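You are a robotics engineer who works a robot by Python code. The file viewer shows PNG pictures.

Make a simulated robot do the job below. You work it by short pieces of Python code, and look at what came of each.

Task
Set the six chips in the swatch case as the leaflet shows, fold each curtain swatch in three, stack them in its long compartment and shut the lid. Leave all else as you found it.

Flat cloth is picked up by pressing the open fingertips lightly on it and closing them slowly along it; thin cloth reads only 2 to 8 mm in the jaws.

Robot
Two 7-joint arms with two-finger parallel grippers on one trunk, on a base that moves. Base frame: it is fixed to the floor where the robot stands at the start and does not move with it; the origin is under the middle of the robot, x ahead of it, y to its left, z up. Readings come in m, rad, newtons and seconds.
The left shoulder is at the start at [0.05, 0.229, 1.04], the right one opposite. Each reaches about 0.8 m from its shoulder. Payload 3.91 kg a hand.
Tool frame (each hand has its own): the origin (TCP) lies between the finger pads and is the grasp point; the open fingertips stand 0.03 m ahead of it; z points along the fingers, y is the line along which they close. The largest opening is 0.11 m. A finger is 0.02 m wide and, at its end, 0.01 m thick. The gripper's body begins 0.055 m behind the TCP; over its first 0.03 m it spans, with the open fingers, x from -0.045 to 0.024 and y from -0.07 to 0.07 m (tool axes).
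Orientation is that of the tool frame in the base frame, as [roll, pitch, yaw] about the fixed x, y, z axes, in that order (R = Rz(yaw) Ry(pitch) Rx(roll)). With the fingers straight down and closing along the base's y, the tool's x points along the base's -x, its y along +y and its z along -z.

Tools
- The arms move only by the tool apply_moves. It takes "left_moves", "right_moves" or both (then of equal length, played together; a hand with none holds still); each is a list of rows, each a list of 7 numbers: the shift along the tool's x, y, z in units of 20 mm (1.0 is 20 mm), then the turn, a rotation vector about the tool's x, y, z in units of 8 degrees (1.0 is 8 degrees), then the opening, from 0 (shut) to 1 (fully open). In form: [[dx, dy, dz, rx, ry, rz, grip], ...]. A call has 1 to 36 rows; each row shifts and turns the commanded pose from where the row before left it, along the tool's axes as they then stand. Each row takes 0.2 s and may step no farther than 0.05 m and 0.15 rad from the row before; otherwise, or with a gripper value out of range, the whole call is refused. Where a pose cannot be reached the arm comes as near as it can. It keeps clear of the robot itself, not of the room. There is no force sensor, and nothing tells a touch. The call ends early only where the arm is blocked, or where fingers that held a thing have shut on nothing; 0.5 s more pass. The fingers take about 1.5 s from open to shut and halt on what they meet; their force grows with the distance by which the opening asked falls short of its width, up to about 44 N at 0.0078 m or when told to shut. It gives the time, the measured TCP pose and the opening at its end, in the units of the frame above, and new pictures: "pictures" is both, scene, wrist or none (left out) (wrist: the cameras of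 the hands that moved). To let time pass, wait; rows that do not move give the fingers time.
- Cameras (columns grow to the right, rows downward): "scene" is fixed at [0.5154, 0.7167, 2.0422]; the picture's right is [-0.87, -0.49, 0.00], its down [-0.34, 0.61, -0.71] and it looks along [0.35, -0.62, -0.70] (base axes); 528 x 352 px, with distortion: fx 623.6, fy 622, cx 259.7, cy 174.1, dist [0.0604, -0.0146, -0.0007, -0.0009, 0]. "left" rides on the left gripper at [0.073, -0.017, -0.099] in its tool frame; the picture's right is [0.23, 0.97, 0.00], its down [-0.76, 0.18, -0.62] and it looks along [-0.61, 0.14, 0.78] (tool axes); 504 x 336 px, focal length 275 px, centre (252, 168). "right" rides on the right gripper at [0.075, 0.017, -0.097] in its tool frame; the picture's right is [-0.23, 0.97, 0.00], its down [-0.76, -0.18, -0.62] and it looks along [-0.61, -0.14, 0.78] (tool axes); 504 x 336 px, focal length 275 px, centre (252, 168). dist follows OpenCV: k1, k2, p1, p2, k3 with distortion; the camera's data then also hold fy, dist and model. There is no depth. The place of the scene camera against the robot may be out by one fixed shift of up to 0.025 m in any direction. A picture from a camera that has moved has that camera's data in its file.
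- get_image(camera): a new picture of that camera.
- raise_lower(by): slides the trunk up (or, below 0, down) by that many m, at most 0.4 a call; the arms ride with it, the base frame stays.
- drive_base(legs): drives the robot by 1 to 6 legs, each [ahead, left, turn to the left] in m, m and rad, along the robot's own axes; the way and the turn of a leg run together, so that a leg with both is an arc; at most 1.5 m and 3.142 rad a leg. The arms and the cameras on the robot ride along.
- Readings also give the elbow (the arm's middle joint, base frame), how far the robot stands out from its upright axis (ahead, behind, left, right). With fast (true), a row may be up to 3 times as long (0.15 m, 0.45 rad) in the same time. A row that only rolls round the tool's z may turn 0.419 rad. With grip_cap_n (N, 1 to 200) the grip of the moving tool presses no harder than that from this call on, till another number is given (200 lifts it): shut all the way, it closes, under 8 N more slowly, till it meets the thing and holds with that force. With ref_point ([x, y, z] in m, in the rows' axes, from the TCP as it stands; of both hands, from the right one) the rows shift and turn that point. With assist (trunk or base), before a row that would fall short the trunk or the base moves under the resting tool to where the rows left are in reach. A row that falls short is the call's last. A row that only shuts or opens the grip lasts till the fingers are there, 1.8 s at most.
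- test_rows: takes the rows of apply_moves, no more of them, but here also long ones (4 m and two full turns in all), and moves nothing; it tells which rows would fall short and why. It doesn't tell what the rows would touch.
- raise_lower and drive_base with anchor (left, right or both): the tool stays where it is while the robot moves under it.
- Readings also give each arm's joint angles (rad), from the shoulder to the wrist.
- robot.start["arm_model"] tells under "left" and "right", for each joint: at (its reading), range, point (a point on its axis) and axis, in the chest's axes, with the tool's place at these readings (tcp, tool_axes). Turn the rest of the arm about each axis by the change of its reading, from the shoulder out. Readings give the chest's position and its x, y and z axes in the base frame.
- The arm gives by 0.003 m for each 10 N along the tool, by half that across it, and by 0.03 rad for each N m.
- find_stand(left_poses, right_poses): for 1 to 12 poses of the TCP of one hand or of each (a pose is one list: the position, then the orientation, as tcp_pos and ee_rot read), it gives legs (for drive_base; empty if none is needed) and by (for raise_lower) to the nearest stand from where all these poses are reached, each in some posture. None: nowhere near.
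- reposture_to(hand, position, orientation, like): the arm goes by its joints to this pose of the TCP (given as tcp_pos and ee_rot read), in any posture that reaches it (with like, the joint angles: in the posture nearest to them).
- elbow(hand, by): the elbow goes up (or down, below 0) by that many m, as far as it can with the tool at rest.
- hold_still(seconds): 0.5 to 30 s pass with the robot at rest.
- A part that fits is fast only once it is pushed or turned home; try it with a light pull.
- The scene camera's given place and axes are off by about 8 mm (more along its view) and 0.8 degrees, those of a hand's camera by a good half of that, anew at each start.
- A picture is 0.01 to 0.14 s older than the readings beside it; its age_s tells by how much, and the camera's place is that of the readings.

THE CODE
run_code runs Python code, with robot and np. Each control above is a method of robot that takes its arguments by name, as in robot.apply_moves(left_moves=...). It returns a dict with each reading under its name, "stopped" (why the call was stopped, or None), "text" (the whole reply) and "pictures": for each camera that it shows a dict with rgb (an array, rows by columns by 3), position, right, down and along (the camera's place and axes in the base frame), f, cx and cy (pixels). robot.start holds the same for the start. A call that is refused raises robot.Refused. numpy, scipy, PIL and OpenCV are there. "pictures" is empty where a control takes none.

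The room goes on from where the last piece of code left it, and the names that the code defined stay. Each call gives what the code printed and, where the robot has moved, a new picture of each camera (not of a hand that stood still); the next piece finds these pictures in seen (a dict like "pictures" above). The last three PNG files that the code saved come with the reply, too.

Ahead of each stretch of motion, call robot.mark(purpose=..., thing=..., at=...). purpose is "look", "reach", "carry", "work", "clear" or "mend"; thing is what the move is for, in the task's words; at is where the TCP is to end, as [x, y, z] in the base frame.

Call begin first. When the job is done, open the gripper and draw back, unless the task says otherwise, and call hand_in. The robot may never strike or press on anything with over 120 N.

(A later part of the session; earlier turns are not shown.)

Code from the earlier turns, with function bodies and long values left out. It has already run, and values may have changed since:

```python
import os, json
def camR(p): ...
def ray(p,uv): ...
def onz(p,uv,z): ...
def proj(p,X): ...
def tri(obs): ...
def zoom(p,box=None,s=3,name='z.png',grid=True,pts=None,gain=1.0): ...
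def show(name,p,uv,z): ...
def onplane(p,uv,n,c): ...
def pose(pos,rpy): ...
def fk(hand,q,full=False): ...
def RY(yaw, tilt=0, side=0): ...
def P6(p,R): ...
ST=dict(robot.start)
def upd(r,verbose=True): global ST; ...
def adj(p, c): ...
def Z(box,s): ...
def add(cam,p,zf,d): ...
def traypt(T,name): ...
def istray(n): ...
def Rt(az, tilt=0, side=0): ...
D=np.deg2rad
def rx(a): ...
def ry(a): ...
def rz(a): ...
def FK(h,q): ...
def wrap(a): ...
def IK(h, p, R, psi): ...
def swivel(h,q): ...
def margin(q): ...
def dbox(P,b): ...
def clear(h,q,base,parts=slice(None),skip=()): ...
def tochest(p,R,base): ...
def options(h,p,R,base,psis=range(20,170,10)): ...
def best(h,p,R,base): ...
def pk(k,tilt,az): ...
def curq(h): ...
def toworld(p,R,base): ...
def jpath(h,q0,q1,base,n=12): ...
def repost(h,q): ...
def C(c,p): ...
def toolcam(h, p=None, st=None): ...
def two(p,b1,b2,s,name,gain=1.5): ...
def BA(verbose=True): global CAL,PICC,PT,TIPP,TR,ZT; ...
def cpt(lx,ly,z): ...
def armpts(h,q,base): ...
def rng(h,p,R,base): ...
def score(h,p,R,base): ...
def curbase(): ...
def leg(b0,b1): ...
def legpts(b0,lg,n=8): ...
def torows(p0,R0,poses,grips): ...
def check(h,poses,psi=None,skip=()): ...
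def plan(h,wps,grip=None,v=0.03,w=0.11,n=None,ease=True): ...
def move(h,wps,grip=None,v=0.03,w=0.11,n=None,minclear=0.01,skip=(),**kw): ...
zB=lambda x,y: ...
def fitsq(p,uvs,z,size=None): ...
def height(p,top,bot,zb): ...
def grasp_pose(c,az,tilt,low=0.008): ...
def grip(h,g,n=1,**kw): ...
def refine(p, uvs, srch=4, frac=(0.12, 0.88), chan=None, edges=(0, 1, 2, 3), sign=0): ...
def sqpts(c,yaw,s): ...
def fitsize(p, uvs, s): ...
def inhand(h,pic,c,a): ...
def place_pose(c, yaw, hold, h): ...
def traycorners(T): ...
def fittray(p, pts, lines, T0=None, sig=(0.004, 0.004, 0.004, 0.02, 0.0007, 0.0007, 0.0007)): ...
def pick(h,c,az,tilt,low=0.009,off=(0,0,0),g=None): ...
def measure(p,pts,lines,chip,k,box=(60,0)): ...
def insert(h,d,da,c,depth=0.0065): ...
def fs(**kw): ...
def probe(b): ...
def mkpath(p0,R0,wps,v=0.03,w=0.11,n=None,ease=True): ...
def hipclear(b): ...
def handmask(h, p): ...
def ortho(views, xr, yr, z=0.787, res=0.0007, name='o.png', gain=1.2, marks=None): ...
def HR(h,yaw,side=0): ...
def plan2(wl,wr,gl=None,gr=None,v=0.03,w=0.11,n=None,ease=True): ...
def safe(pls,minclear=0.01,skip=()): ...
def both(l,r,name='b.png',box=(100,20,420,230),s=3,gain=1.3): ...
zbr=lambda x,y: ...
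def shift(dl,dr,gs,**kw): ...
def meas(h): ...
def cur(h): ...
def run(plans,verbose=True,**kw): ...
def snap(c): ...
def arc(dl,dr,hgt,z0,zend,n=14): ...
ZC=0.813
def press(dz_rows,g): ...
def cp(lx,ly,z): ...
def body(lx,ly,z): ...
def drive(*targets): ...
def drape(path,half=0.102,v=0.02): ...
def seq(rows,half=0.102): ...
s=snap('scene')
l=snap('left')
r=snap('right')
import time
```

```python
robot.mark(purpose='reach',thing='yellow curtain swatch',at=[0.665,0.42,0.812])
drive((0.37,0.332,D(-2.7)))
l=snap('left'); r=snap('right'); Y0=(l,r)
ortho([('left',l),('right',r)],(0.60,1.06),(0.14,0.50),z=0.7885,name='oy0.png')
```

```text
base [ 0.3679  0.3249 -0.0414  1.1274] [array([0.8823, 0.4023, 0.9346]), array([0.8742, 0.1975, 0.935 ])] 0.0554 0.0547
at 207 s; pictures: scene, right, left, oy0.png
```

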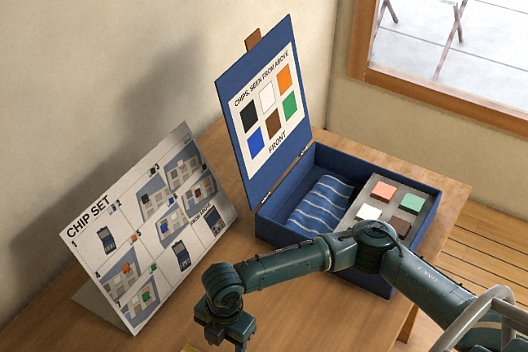

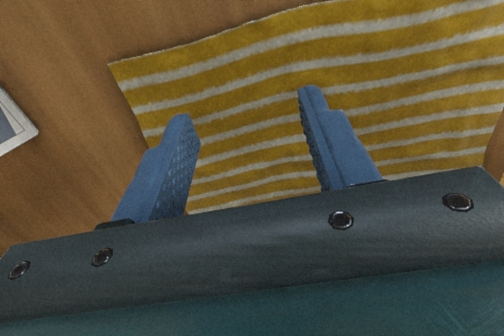

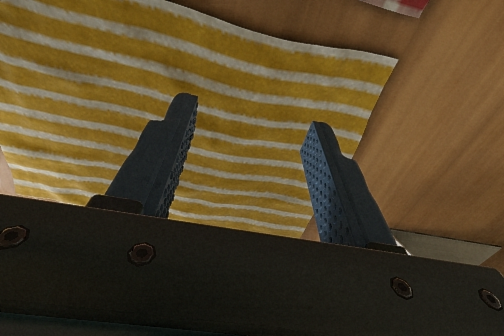

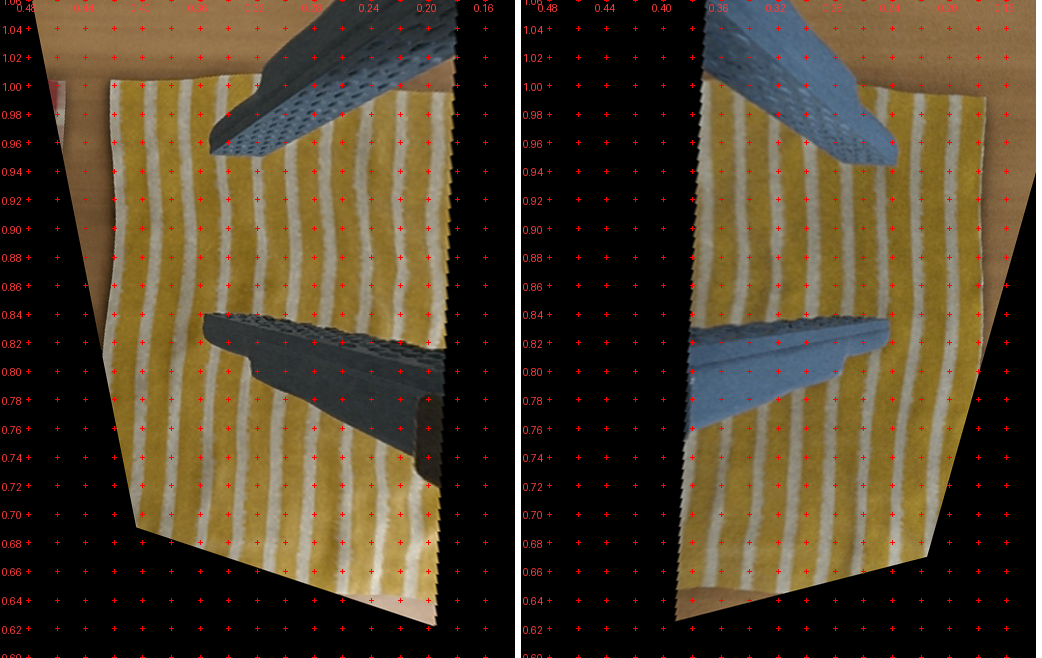

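```python
YW=D(-2.5)
robot.mark(purpose='reach',thing='yellow curtain swatch',at=[0.663,0.425,0.812])
pl=plan2([(np.array([0.663,0.425,0.875]),HR('left',YW))],[(np.array([0.654,0.211,0.875]),HR('right',YW))],0.42,0.42)
run(safe(pl))
l=snap('left'); r=snap('right'); Y1=(l,r)
ortho([('left',l),('right',r)],(0.58,0.84),(0.14,0.50),z=0.7885,res=0.0005,name='oy1.png')
```

```text
left rows 10 swivel 81 clear (0.143, 'table', 9) margin 0.17
right rows 10 swivel 80 clear (0.114, 'wallF', 9) margin 0.19
left t 209.9 at [0.6628 0.4244 0.8757] err [-0.0002 -0.0006  0.0007] ang [-0.01 -0.21 -0.01] w 0.0464 swivel 80 margin 0.17 chest 1.1277
right t 209.9 at [0.6538 0.2109 0.875 ] err [-0.0002 -0.0001  0.    ] ang [-0.   -0.09  0.08] w 0.0475 swivel 79 margin 0.19 chest 1.1277
at 210 s; pictures: scene, right, left, oy1.png
```

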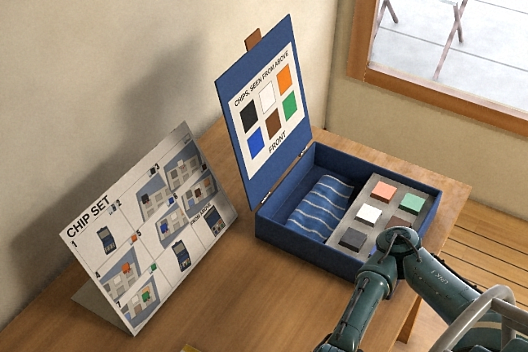

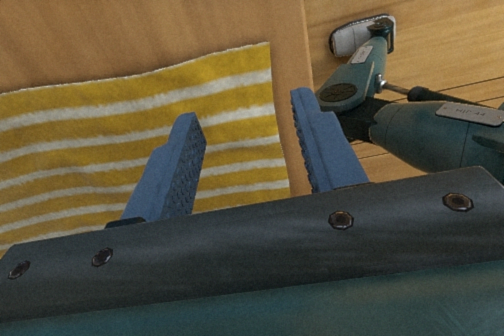

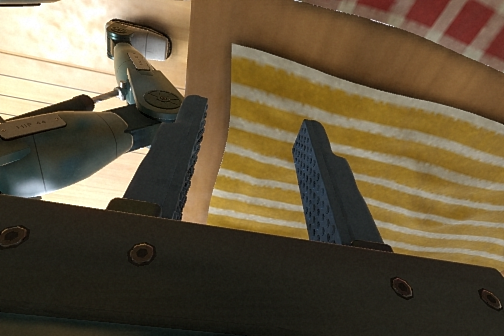

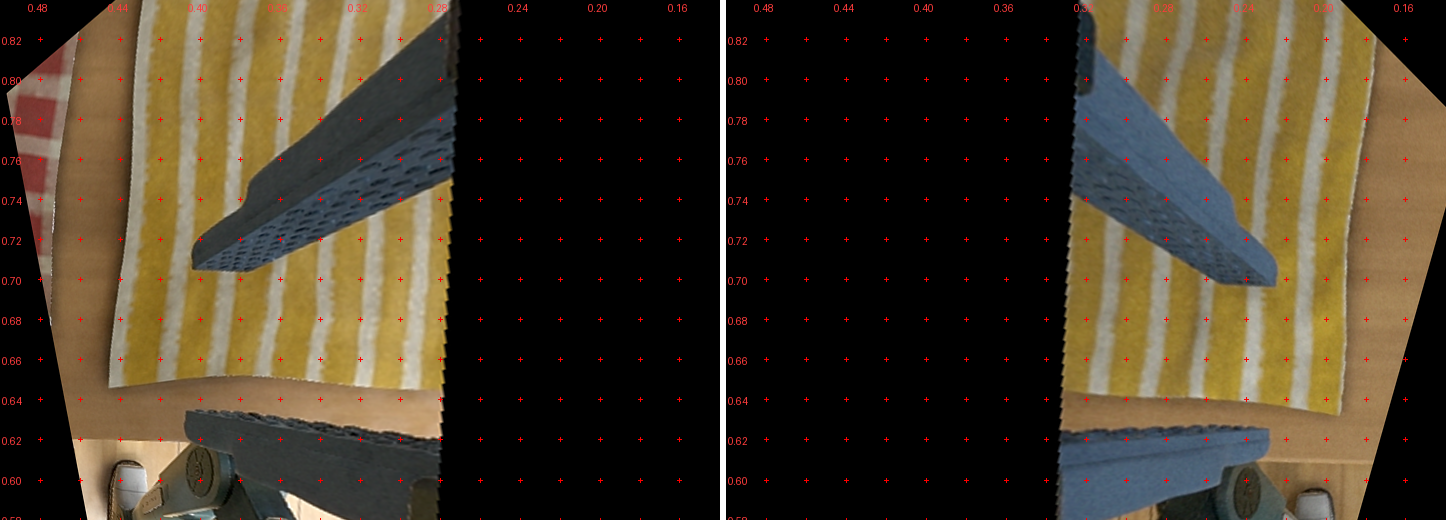

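```python
robot.mark(purpose='reach',thing='yellow curtain swatch',at=[0.666,0.425,0.811])
pls={}
for h,xy in (('left',(0.666,0.425)),('right',(0.654,0.213))):
    p,R=cur(h); zs=[0.862,0.842,0.826,0.817,0.813,0.8105]; fr=[0.4,0.85,1,1,1,1]
    pls[h]=([(np.array([p[0]+(xy[0]-p[0])*f,p[1]+(xy[1]-p[1])*f,z]),R) for z,f in zip(zs,fr)],[0.42]*len(zs))
run(safe(pls,minclear=0.0,skip=('table',)))
ez=[meas(h)[0][2]-0.8105 for h in ('left','right')]; print(ez)
if min(ez)>0.0008 and max(ez)<0.006:
    robot.mark(purpose='work',thing='yellow curtain swatch',at=[0.666,0.425,0.811])
    shift([0,0,0],[0,0,0],[0.32,0.22,0.125,0.0])
l=snap('left'); r=snap('right'); both(l,r,'by2.png')
```

```text
left rows 6 swivel 80 clear (0.406, 'leaflet', 5) margin 0.19
right rows 6 swivel 79 clear (0.084, 'wallF', 5) margin 0.2
left t 211.5 at [0.665  0.4241 0.812 ] err [-0.001  -0.0009  0.0015] ang [-0.01 -0.32 -0.01] w 0.0464 swivel 80 margin 0.26 chest 1.1279
right t 211.5 at [0.6538 0.2128 0.8131] err [-0.0002 -0.0002  0.0026] ang [-0.02 -0.38 -0.03] w 0.0475 swivel 78 margin 0.26 chest 1.1279
[np.float64(0.0015000000000000568), np.float64(0.0026000000000000467)]
left t 222.7 at [0.665  0.4239 0.8122] err [-0.001  -0.0011  0.0017] ang [-0.3  -0.19 -0.18] w 0.0025 swivel 80 margin 0.26 chest 1.1277
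right t 222.7 at [0.6538 0.2134 0.8133] err [-0.0002  0.0004  0.0028] ang [-0.01 -0.21  0.14] w 0.0047 swivel 78 margin 0.27 chest 1.1277
at 223 s; pictures: scene, right, left, by2.png
```

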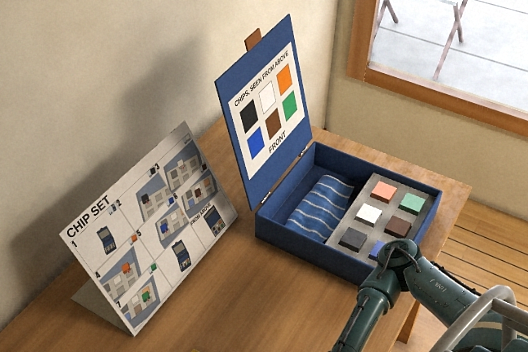

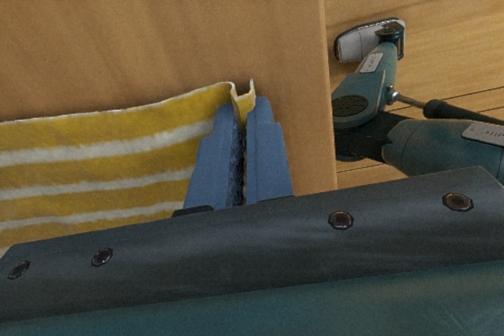

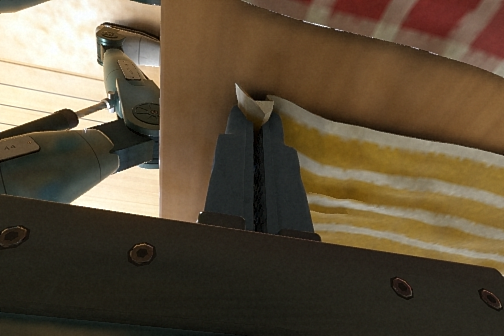

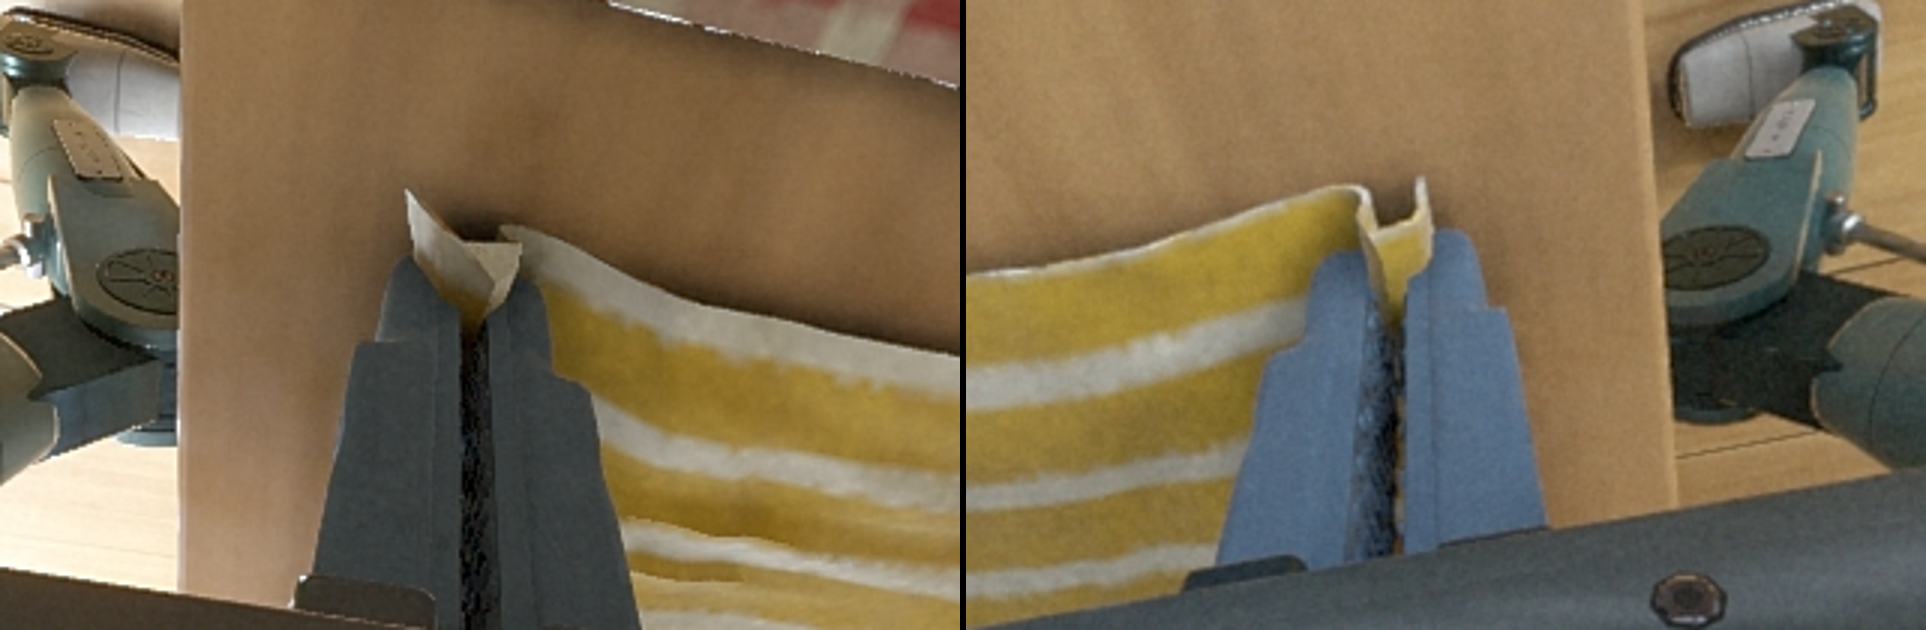

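```python
robot.mark(purpose='work',thing='yellow curtain swatch',at=[0.816,0.411,0.825])
run(safe(arc((0.15,-0.014),(0.15,-0.014),0.06,ZC,0.012)))
l=snap('left'); r=snap('right'); Y2=(l,r)
ortho([('left',l),('right',r)],(0.70,1.02),(0.14,0.50),z=0.79,res=0.0005,name='oy2.png')
```

```text
left rows 14 swivel 80 clear (0.087, 'table', 0) margin 0.24
right rows 14 swivel 78 clear (0.086, 'wallF', 0) margin 0.25
left t 226.0 at [0.8153 0.4094 0.8257] err [-0.0007 -0.0016  0.0007] ang [-0.05  0.09 -0.07] w 0.0025 swivel 82 margin 0.5 chest 1.1272
right t 226.0 at [0.8038 0.1992 0.8262] err [-0.0002  0.0002  0.0012] ang [-0.01 -0.21  0.14] w 0.0025 swivel 81 margin 0.48 chest 1.1272
at 226 s; pictures: scene, right, left, oy2.png
```

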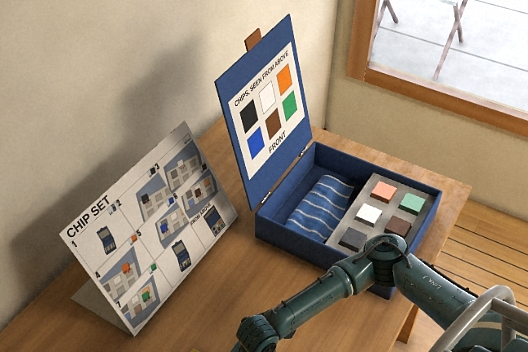

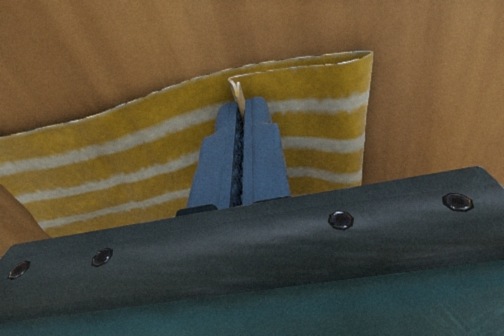

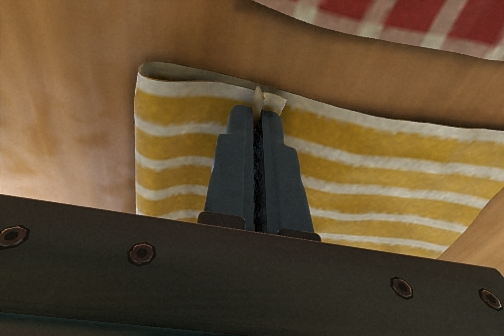

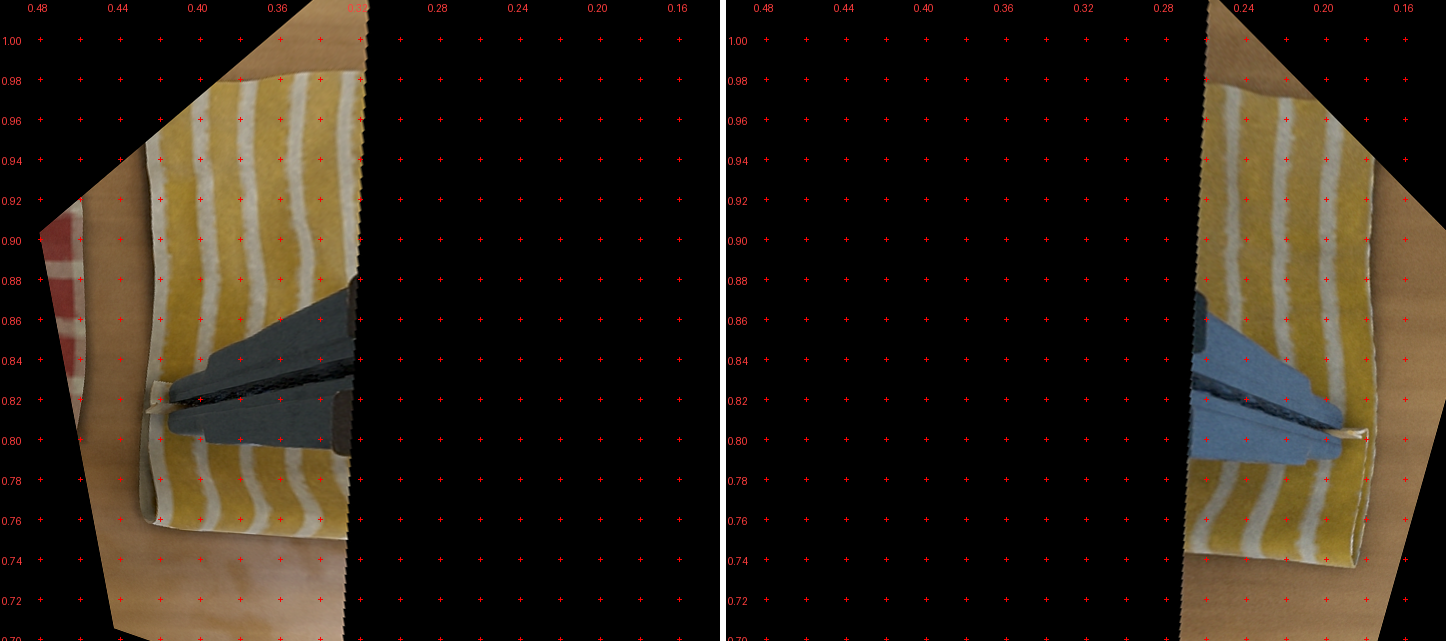

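```python
robot.mark(purpose='clear',thing='yellow curtain swatch',at=[0.836,0.41,0.827])
shift([0.02,0,0.002],[0.02,0,0.002],[0.15,0.3,0.42])
robot.mark(purpose='reach',thing='yellow curtain swatch',at=[0.962,0.403,0.811])
pl=plan2([(np.array([0.89,0.405,0.84]),HR('left',YW)),(np.array([0.962,0.403,0.838]),HR('left',YW))],[(np.array([0.88,0.197,0.84]),HR('right',YW)),(np.array([0.951,0.196,0.838]),HR('right',YW))],0.42,0.42)
run(safe(pl))
l=snap('left'); r=snap('right'); Y3=(l,r)
ortho([('left',l),('right',r)],(0.72,1.04),(0.14,0.50),z=0.789,res=0.0005,name='oy3.png')
```

```text
left t 227.4 at [0.8357 0.4097 0.8278] err [-0.0003 -0.0013  0.0008] ang [-0.05  0.09 -0.07] w 0.0461 swivel 82 margin 0.5 chest 1.1272
right t 227.4 at [0.8244 0.1988 0.828 ] err [ 0.0004 -0.0002  0.001 ] ang [-0.   -0.09  0.14] w 0.0464 swivel 81 margin 0.49 chest 1.1272
left rows 7 swivel 82 clear (0.098, 'table', 0) margin 0.49
right rows 7 swivel 81 clear (0.098, 'table', 0) margin 0.48
left t 229.3 at [0.9602 0.4019 0.8389] err [-0.0018 -0.0011  0.0009] ang [-0.05  0.09 -0.07] w 0.0461 swivel 80 margin 0.52 chest 1.1276
right t 229.3 at [0.9502 0.1959 0.8386] err [-0.0008 -0.0001  0.0006] ang [ 0.11 -0.1   0.14] w 0.0464 swivel 80 margin 0.52 chest 1.1276
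at 229 s; pictures: scene, right, left, oy3.png
```

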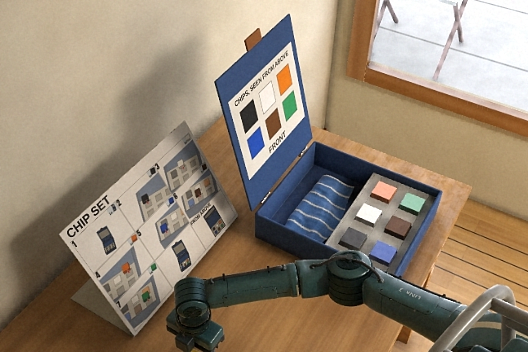

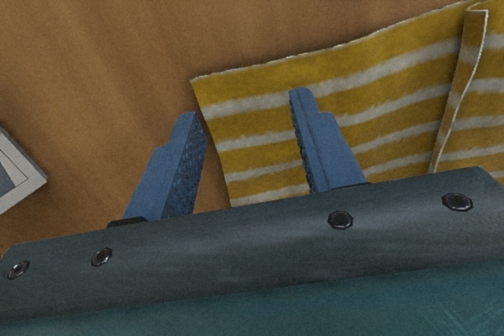

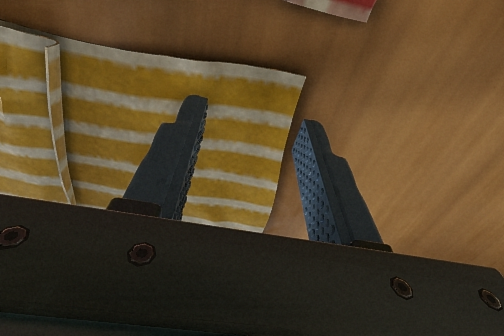

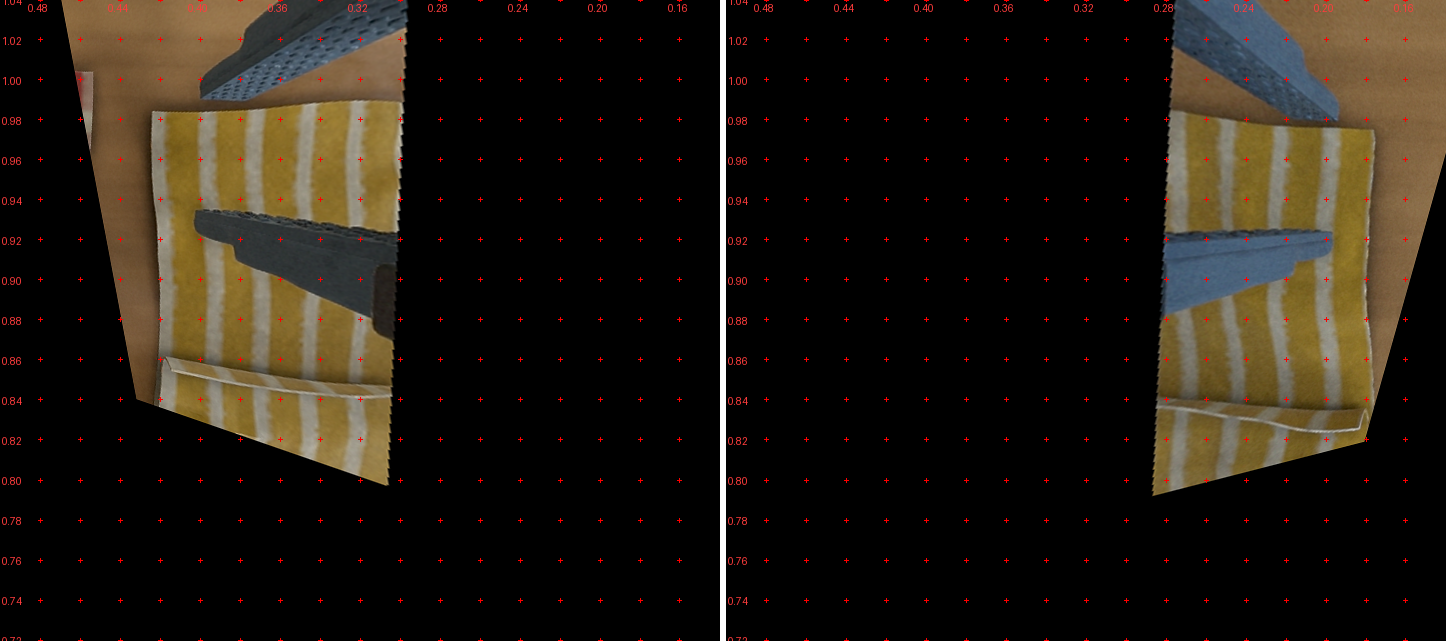

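```python
def descend(xl,xr,zs,fr,g):
    pls={}
    for h,xy in (('left',xl),('right',xr)):
        p,R=cur(h)
        pls[h]=([(np.array([p[0]+(xy[0]-p[0])*f,p[1]+(xy[1]-p[1])*f,z]),R) for z,f in zip(zs,fr)],[g]*len(zs))
    return run(safe(pls,minclear=0.0,skip=('table',)))
robot.mark(purpose='reach',thing='yellow curtain swatch',at=[0.967,0.403,0.811])
descend((0.967,0.404),(0.958,0.197),[0.827,0.817,0.813,0.8105],[0.8,1,1,1],0.42)
ez=[meas(h)[0][2]-0.8105 for h in ('left','right')]; print(ez)
if min(ez)>0.0008 and max(ez)<0.006:
    robot.mark(purpose='work',thing='yellow curtain swatch',at=[0.967,0.403,0.811])
    shift([0,0,0],[0,0,0],[0.32,0.22,0.125,0.0])
l=snap('left'); r=snap('right'); Y4=(l,r); both(l,r,'by4.png')
ortho([('left',l),('right',r)],(0.76,1.04),(0.14,0.50),z=0.789,res=0.0005,name='oy4.png')
```

```text
left rows 4 swivel 80 clear (0.171, 'leaflet', 3) margin 0.54
right rows 4 swivel 80 clear (0.098, 'leaflet', 3) margin 0.54
left t 230.5 at [0.9658 0.4033 0.8124] err [-0.0012 -0.0007  0.0019] ang [-0.06  0.03 -0.07] w 0.0461 swivel 80 margin 0.57 chest 1.1278
right t 230.5 at [0.9585 0.197  0.814 ] err [0.0005 0.     0.0035] ang [ 0.11 -0.21  0.14] w 0.0464 swivel 80 margin 0.57 chest 1.1278
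[np.float64(0.0019000000000000128), np.float64(0.0034999999999999476)]
left t 241.8 at [0.9656 0.4026 0.8125] err [-0.0014 -0.0014  0.002 ] ang [-0.06  0.03 -0.07] w 0.0047 swivel 80 margin 0.56 chest 1.1276
right t 241.8 at [0.9586 0.1971 0.8139] err [0.0006 0.0001 0.0034] ang [-0.18 -0.2   0.31] w 0.0036 swivel 80 margin 0.56 chest 1.1276
at 242 s; pictures: scene, right, left, by4.png, oy4.png
```

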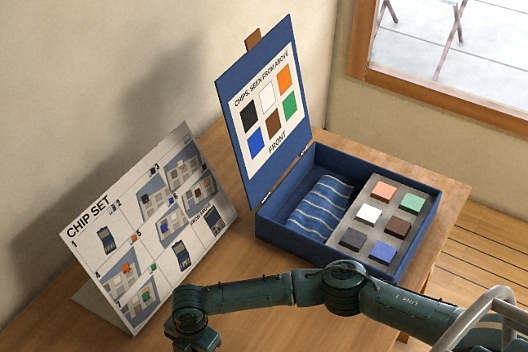

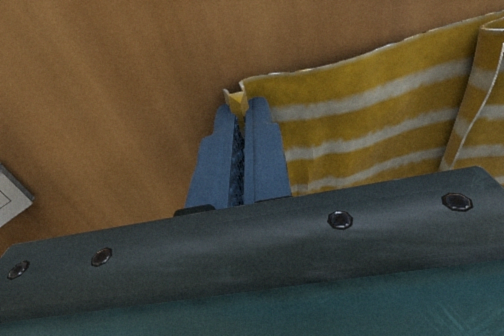

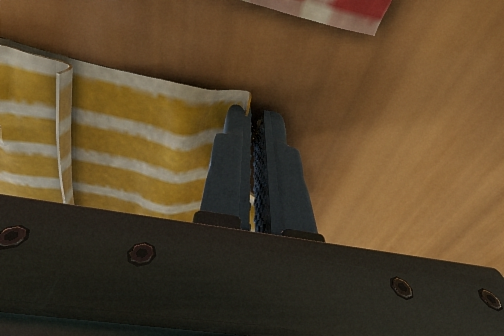

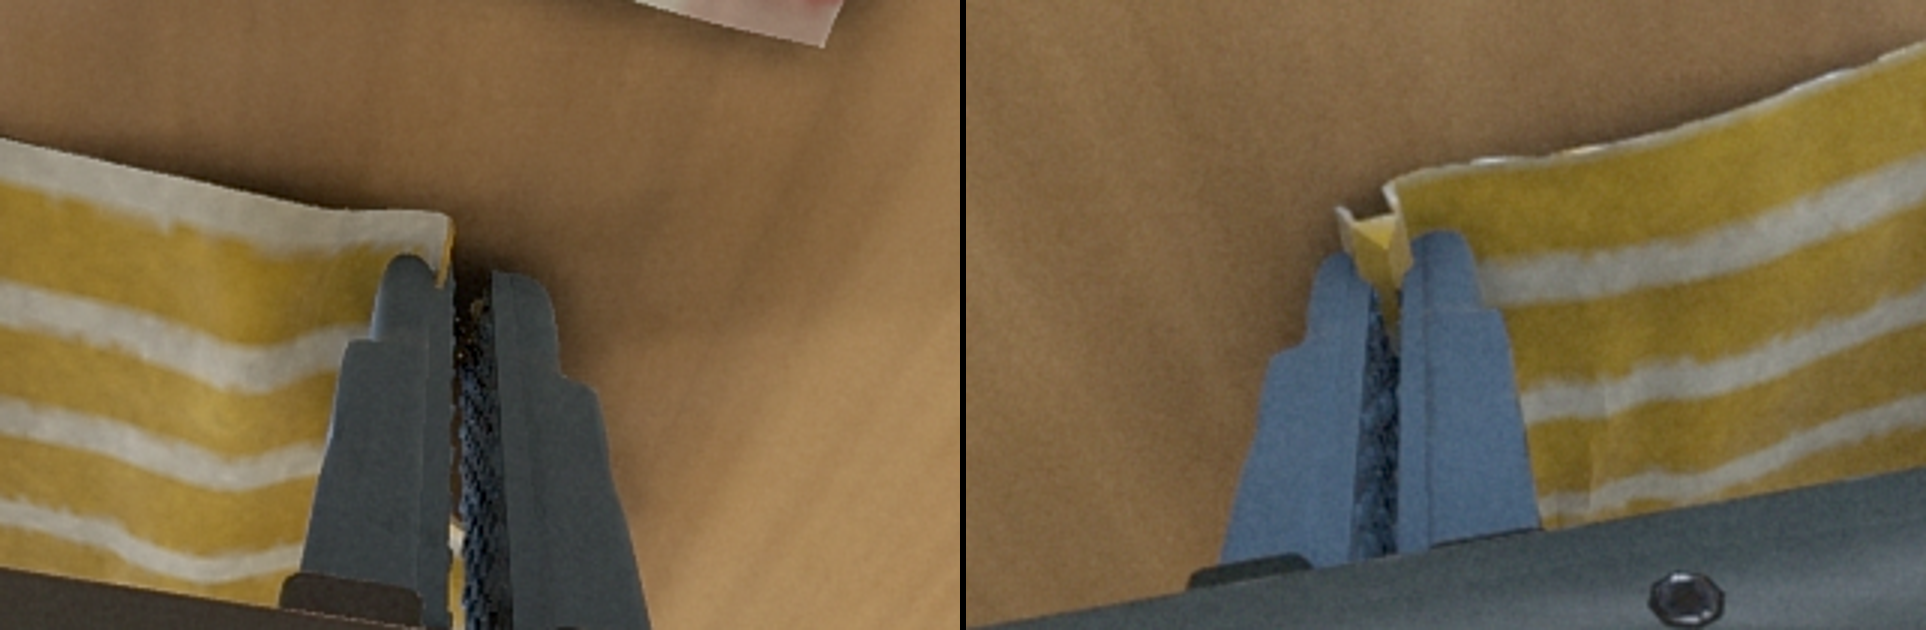

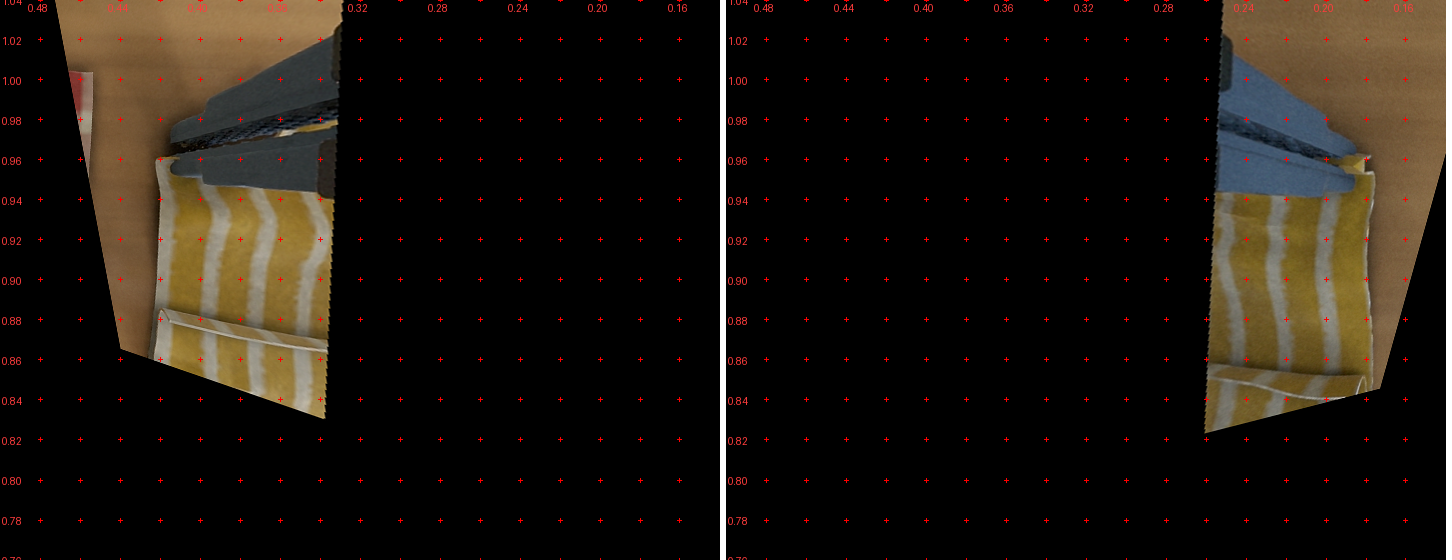

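```python
zoom(l,(200,70,310,240),6,'zy4.png',gain=1.8,grid=False)
```

```text
at 242 s; pictures: zy4.png
```

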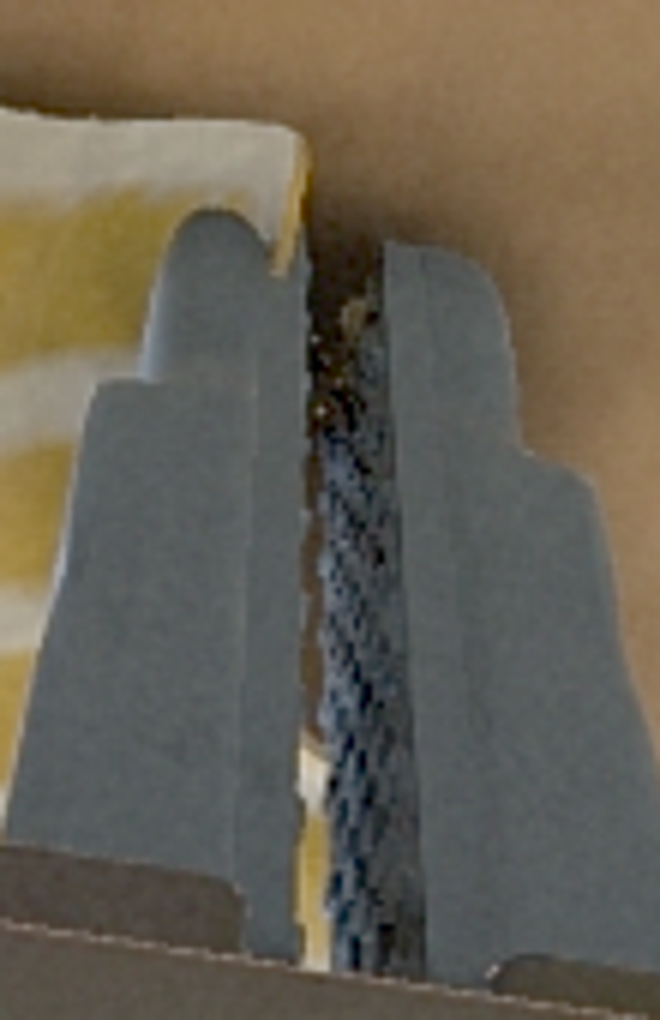

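```python
robot.mark(purpose='work',thing='yellow curtain swatch',at=[0.83,0.407,0.83])
run(safe(arc((-0.137,0.003),(-0.153,0.003),0.06,ZC,0.017)))
l=snap('left'); r=snap('right'); Y5=(l,r); both(l,r,'by5.png')
ortho([('left',l),('right',r)],(0.72,0.96),(0.14,0.50),z=0.793,res=0.0005,name='oy5.png')
```

```text
left rows 14 swivel 80 clear (0.087, 'table', 0) margin 0.4
right rows 14 swivel 80 clear (0.087, 'table', 0) margin 0.4
left t 245.0 at [0.8287 0.4058 0.83  ] err [-0.0013 -0.0012  0.    ] ang [-0.23  0.03 -0.24] w 0.0025 swivel 82 margin 0.5 chest 1.1276
right t 245.0 at [0.8053 0.1998 0.8303] err [ 0.0003 -0.0002  0.0003] ang [ 0.01  0.32 -0.09] w 0.0022 swivel 80 margin 0.47 chest 1.1276
at 245 s; pictures: scene, right, left, by5.png, oy5.png
```

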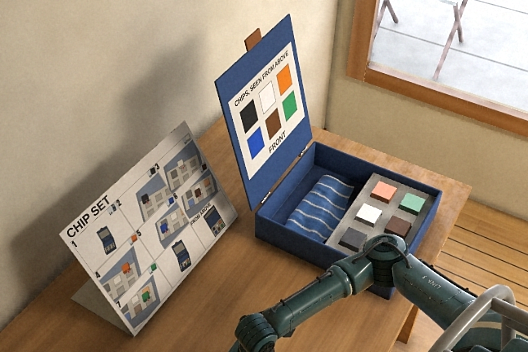

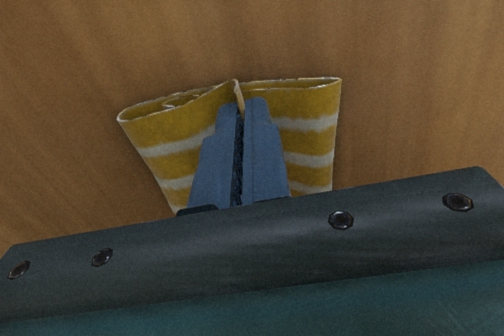

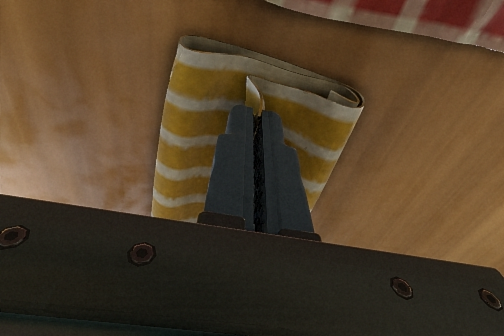

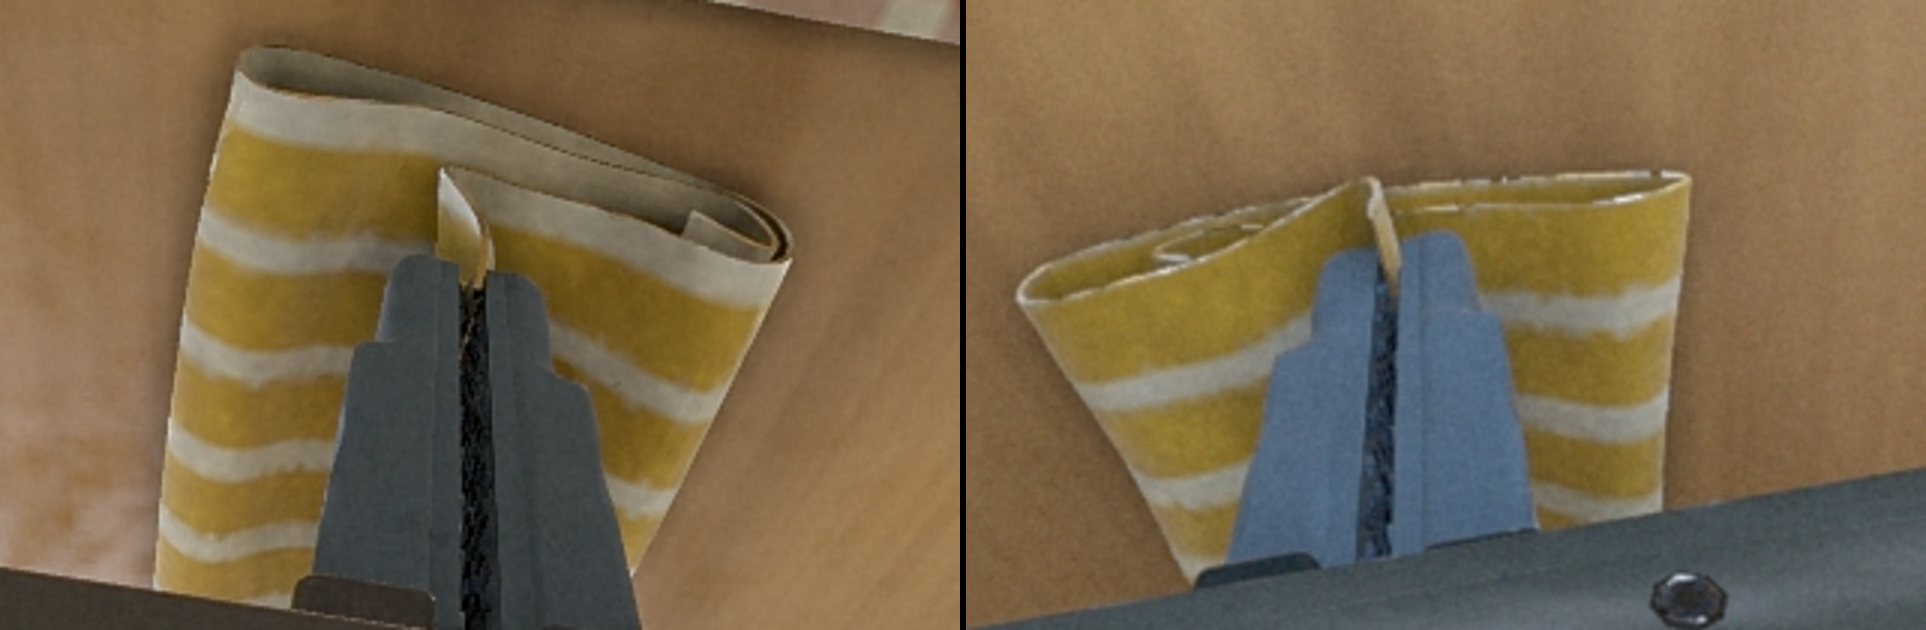

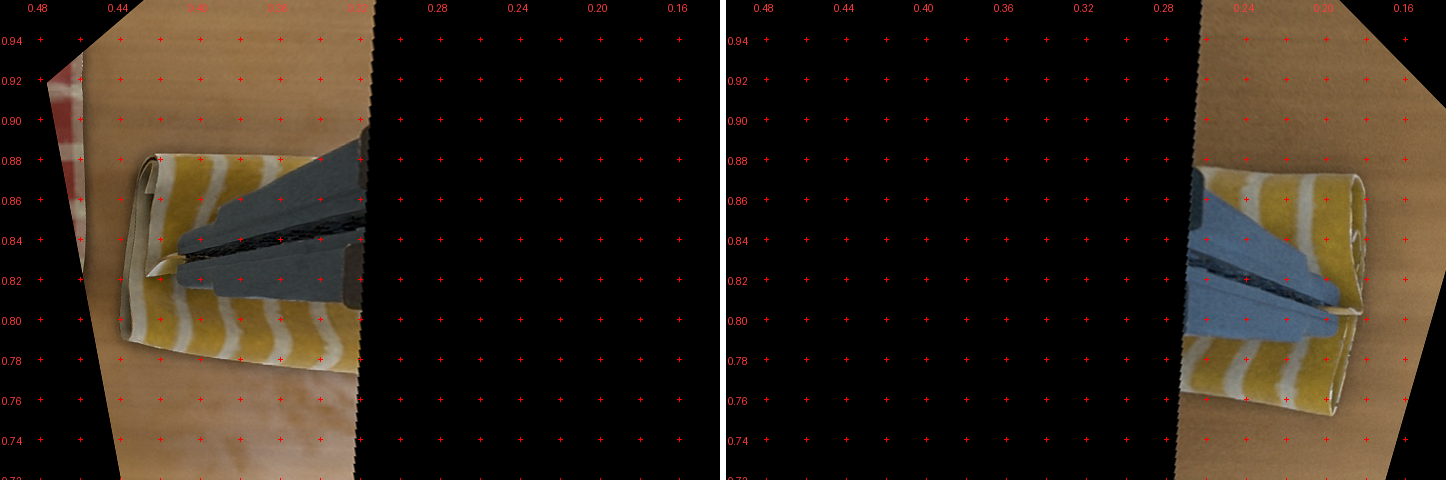

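```python
robot.mark(purpose='clear',thing='yellow curtain swatch',at=[0.804,0.409,0.832])
shift([-0.026,0.003,0.002],[-0.028,0.008,0.002],[0.15,0.3,0.45,0.56])
l=snap('left'); r=snap('right'); Y6=(l,r); both(l,r,'by6.png')
ortho([('left',l),('right',r)],(0.72,0.96),(0.14,0.50),z=0.793,res=0.0005,name='oy6.png')
```

```text
left t 246.6 at [0.8028 0.409  0.8322] err [-0.0012 -0.001   0.0002] ang [-0.23 -0.08 -0.24] w 0.0616 swivel 82 margin 0.49 chest 1.1267
right t 246.6 at [0.7773 0.2081 0.833 ] err [0.0003 0.0001 0.001 ] ang [ 0.12  0.2  -0.09] w 0.0616 swivel 81 margin 0.46 chest 1.1267
at 247 s; pictures: scene, right, left, by6.png, oy6.png
```

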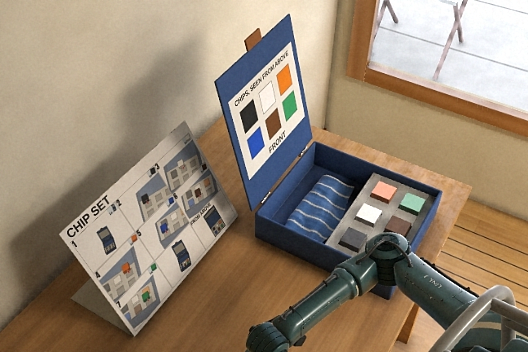

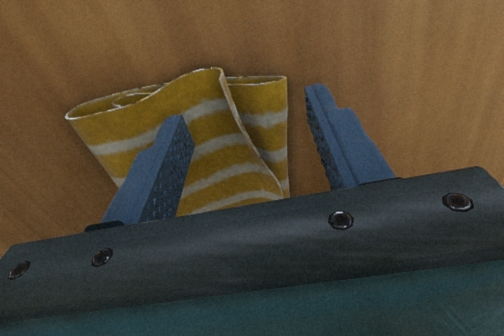

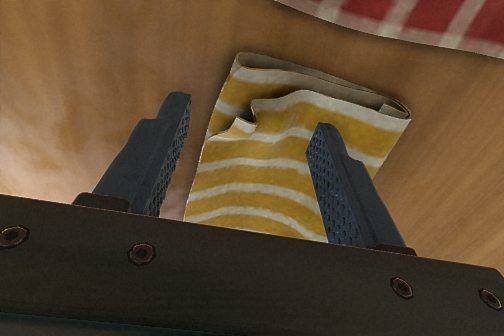

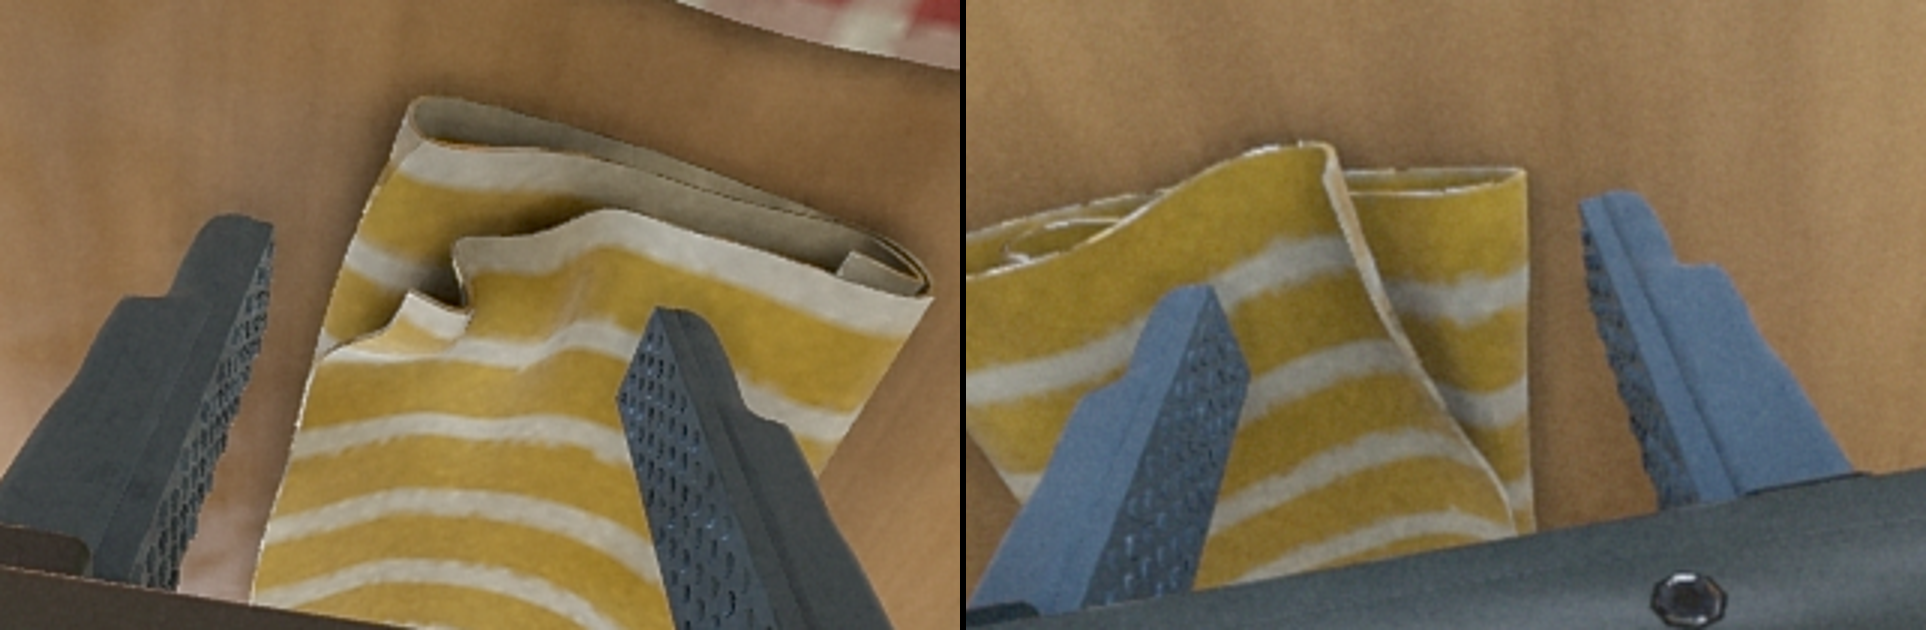

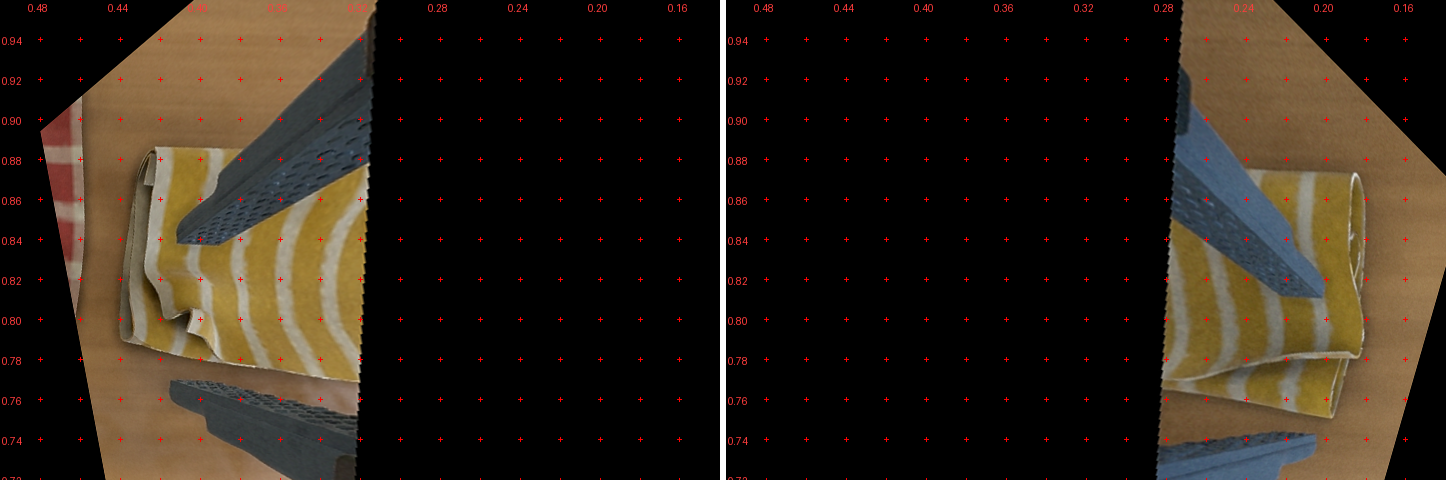

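```python
robot.mark(purpose='reach',thing='yellow curtain swatch',at=[0.803,0.409,0.8125])
pls={}
for h,xy in (('left',(0.803,0.409)),('right',(0.777,0.213))):
    p,R=cur(h); zs=[0.827,0.82,0.815,0.8122]; fr=[0.7,1,1,1]
    pls[h]=([(np.array([p[0]+(xy[0]-p[0])*f,p[1]+(xy[1]-p[1])*f,z]),HR(h,YW+f*D(-4))) for z,f in zip(zs,fr)],[0.5]*len(zs))
run(safe(pls,minclear=0.0,skip=('table',)))
ez=[meas(h)[0][2]-0.8122 for h in ('left','right')]; print(ez)
l=snap('left'); r=snap('right'); both(l,r,'by7a.png')
if max(ez)<0.008:
    robot.mark(purpose='work',thing='yellow curtain swatch',at=[0.803,0.409,0.8125])
    shift([0,0,0],[0,0,0],[0.36,0.24,0.13,0.0])
l=snap('left'); r=snap('right'); Y7=(l,r); both(l,r,'by7.png')
```

```text
left rows 4 swivel 82 clear (0.282, 'leaflet', 3) margin 0.49
right rows 4 swivel 81 clear (0.108, 'wallF', 3) margin 0.47
left t 247.9 at [0.8025 0.4075 0.8138] err [-0.0005 -0.0015  0.0016] ang [-0.21 -0.3  -0.02] w 0.0547 swivel 82 margin 0.52 chest 1.1268
right t 247.9 at [0.7775 0.2132 0.8152] err [0.0005 0.0002 0.003 ] ang [-0.04 -0.32  0.01] w 0.0547 swivel 80 margin 0.49 chest 1.1268
[np.float64(0.0015999999999999348), np.float64(0.0030000000000000027)]
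left t 254.9 at [0.8018 0.4056 0.815 ] err [-0.0012 -0.0034  0.0028] ang [-0.1   0.1  -0.31] w 0.0083 swivel 82 margin 0.51 chest 1.1265
right t 254.9 at [0.7773 0.2144 0.8153] err [0.0003 0.0014 0.0031] ang [-0.03 -0.26  0.19] w 0.0058 swivel 80 margin 0.49 chest 1.1265
at 255 s; pictures: scene, right, left, by7a.png, by7.png
```

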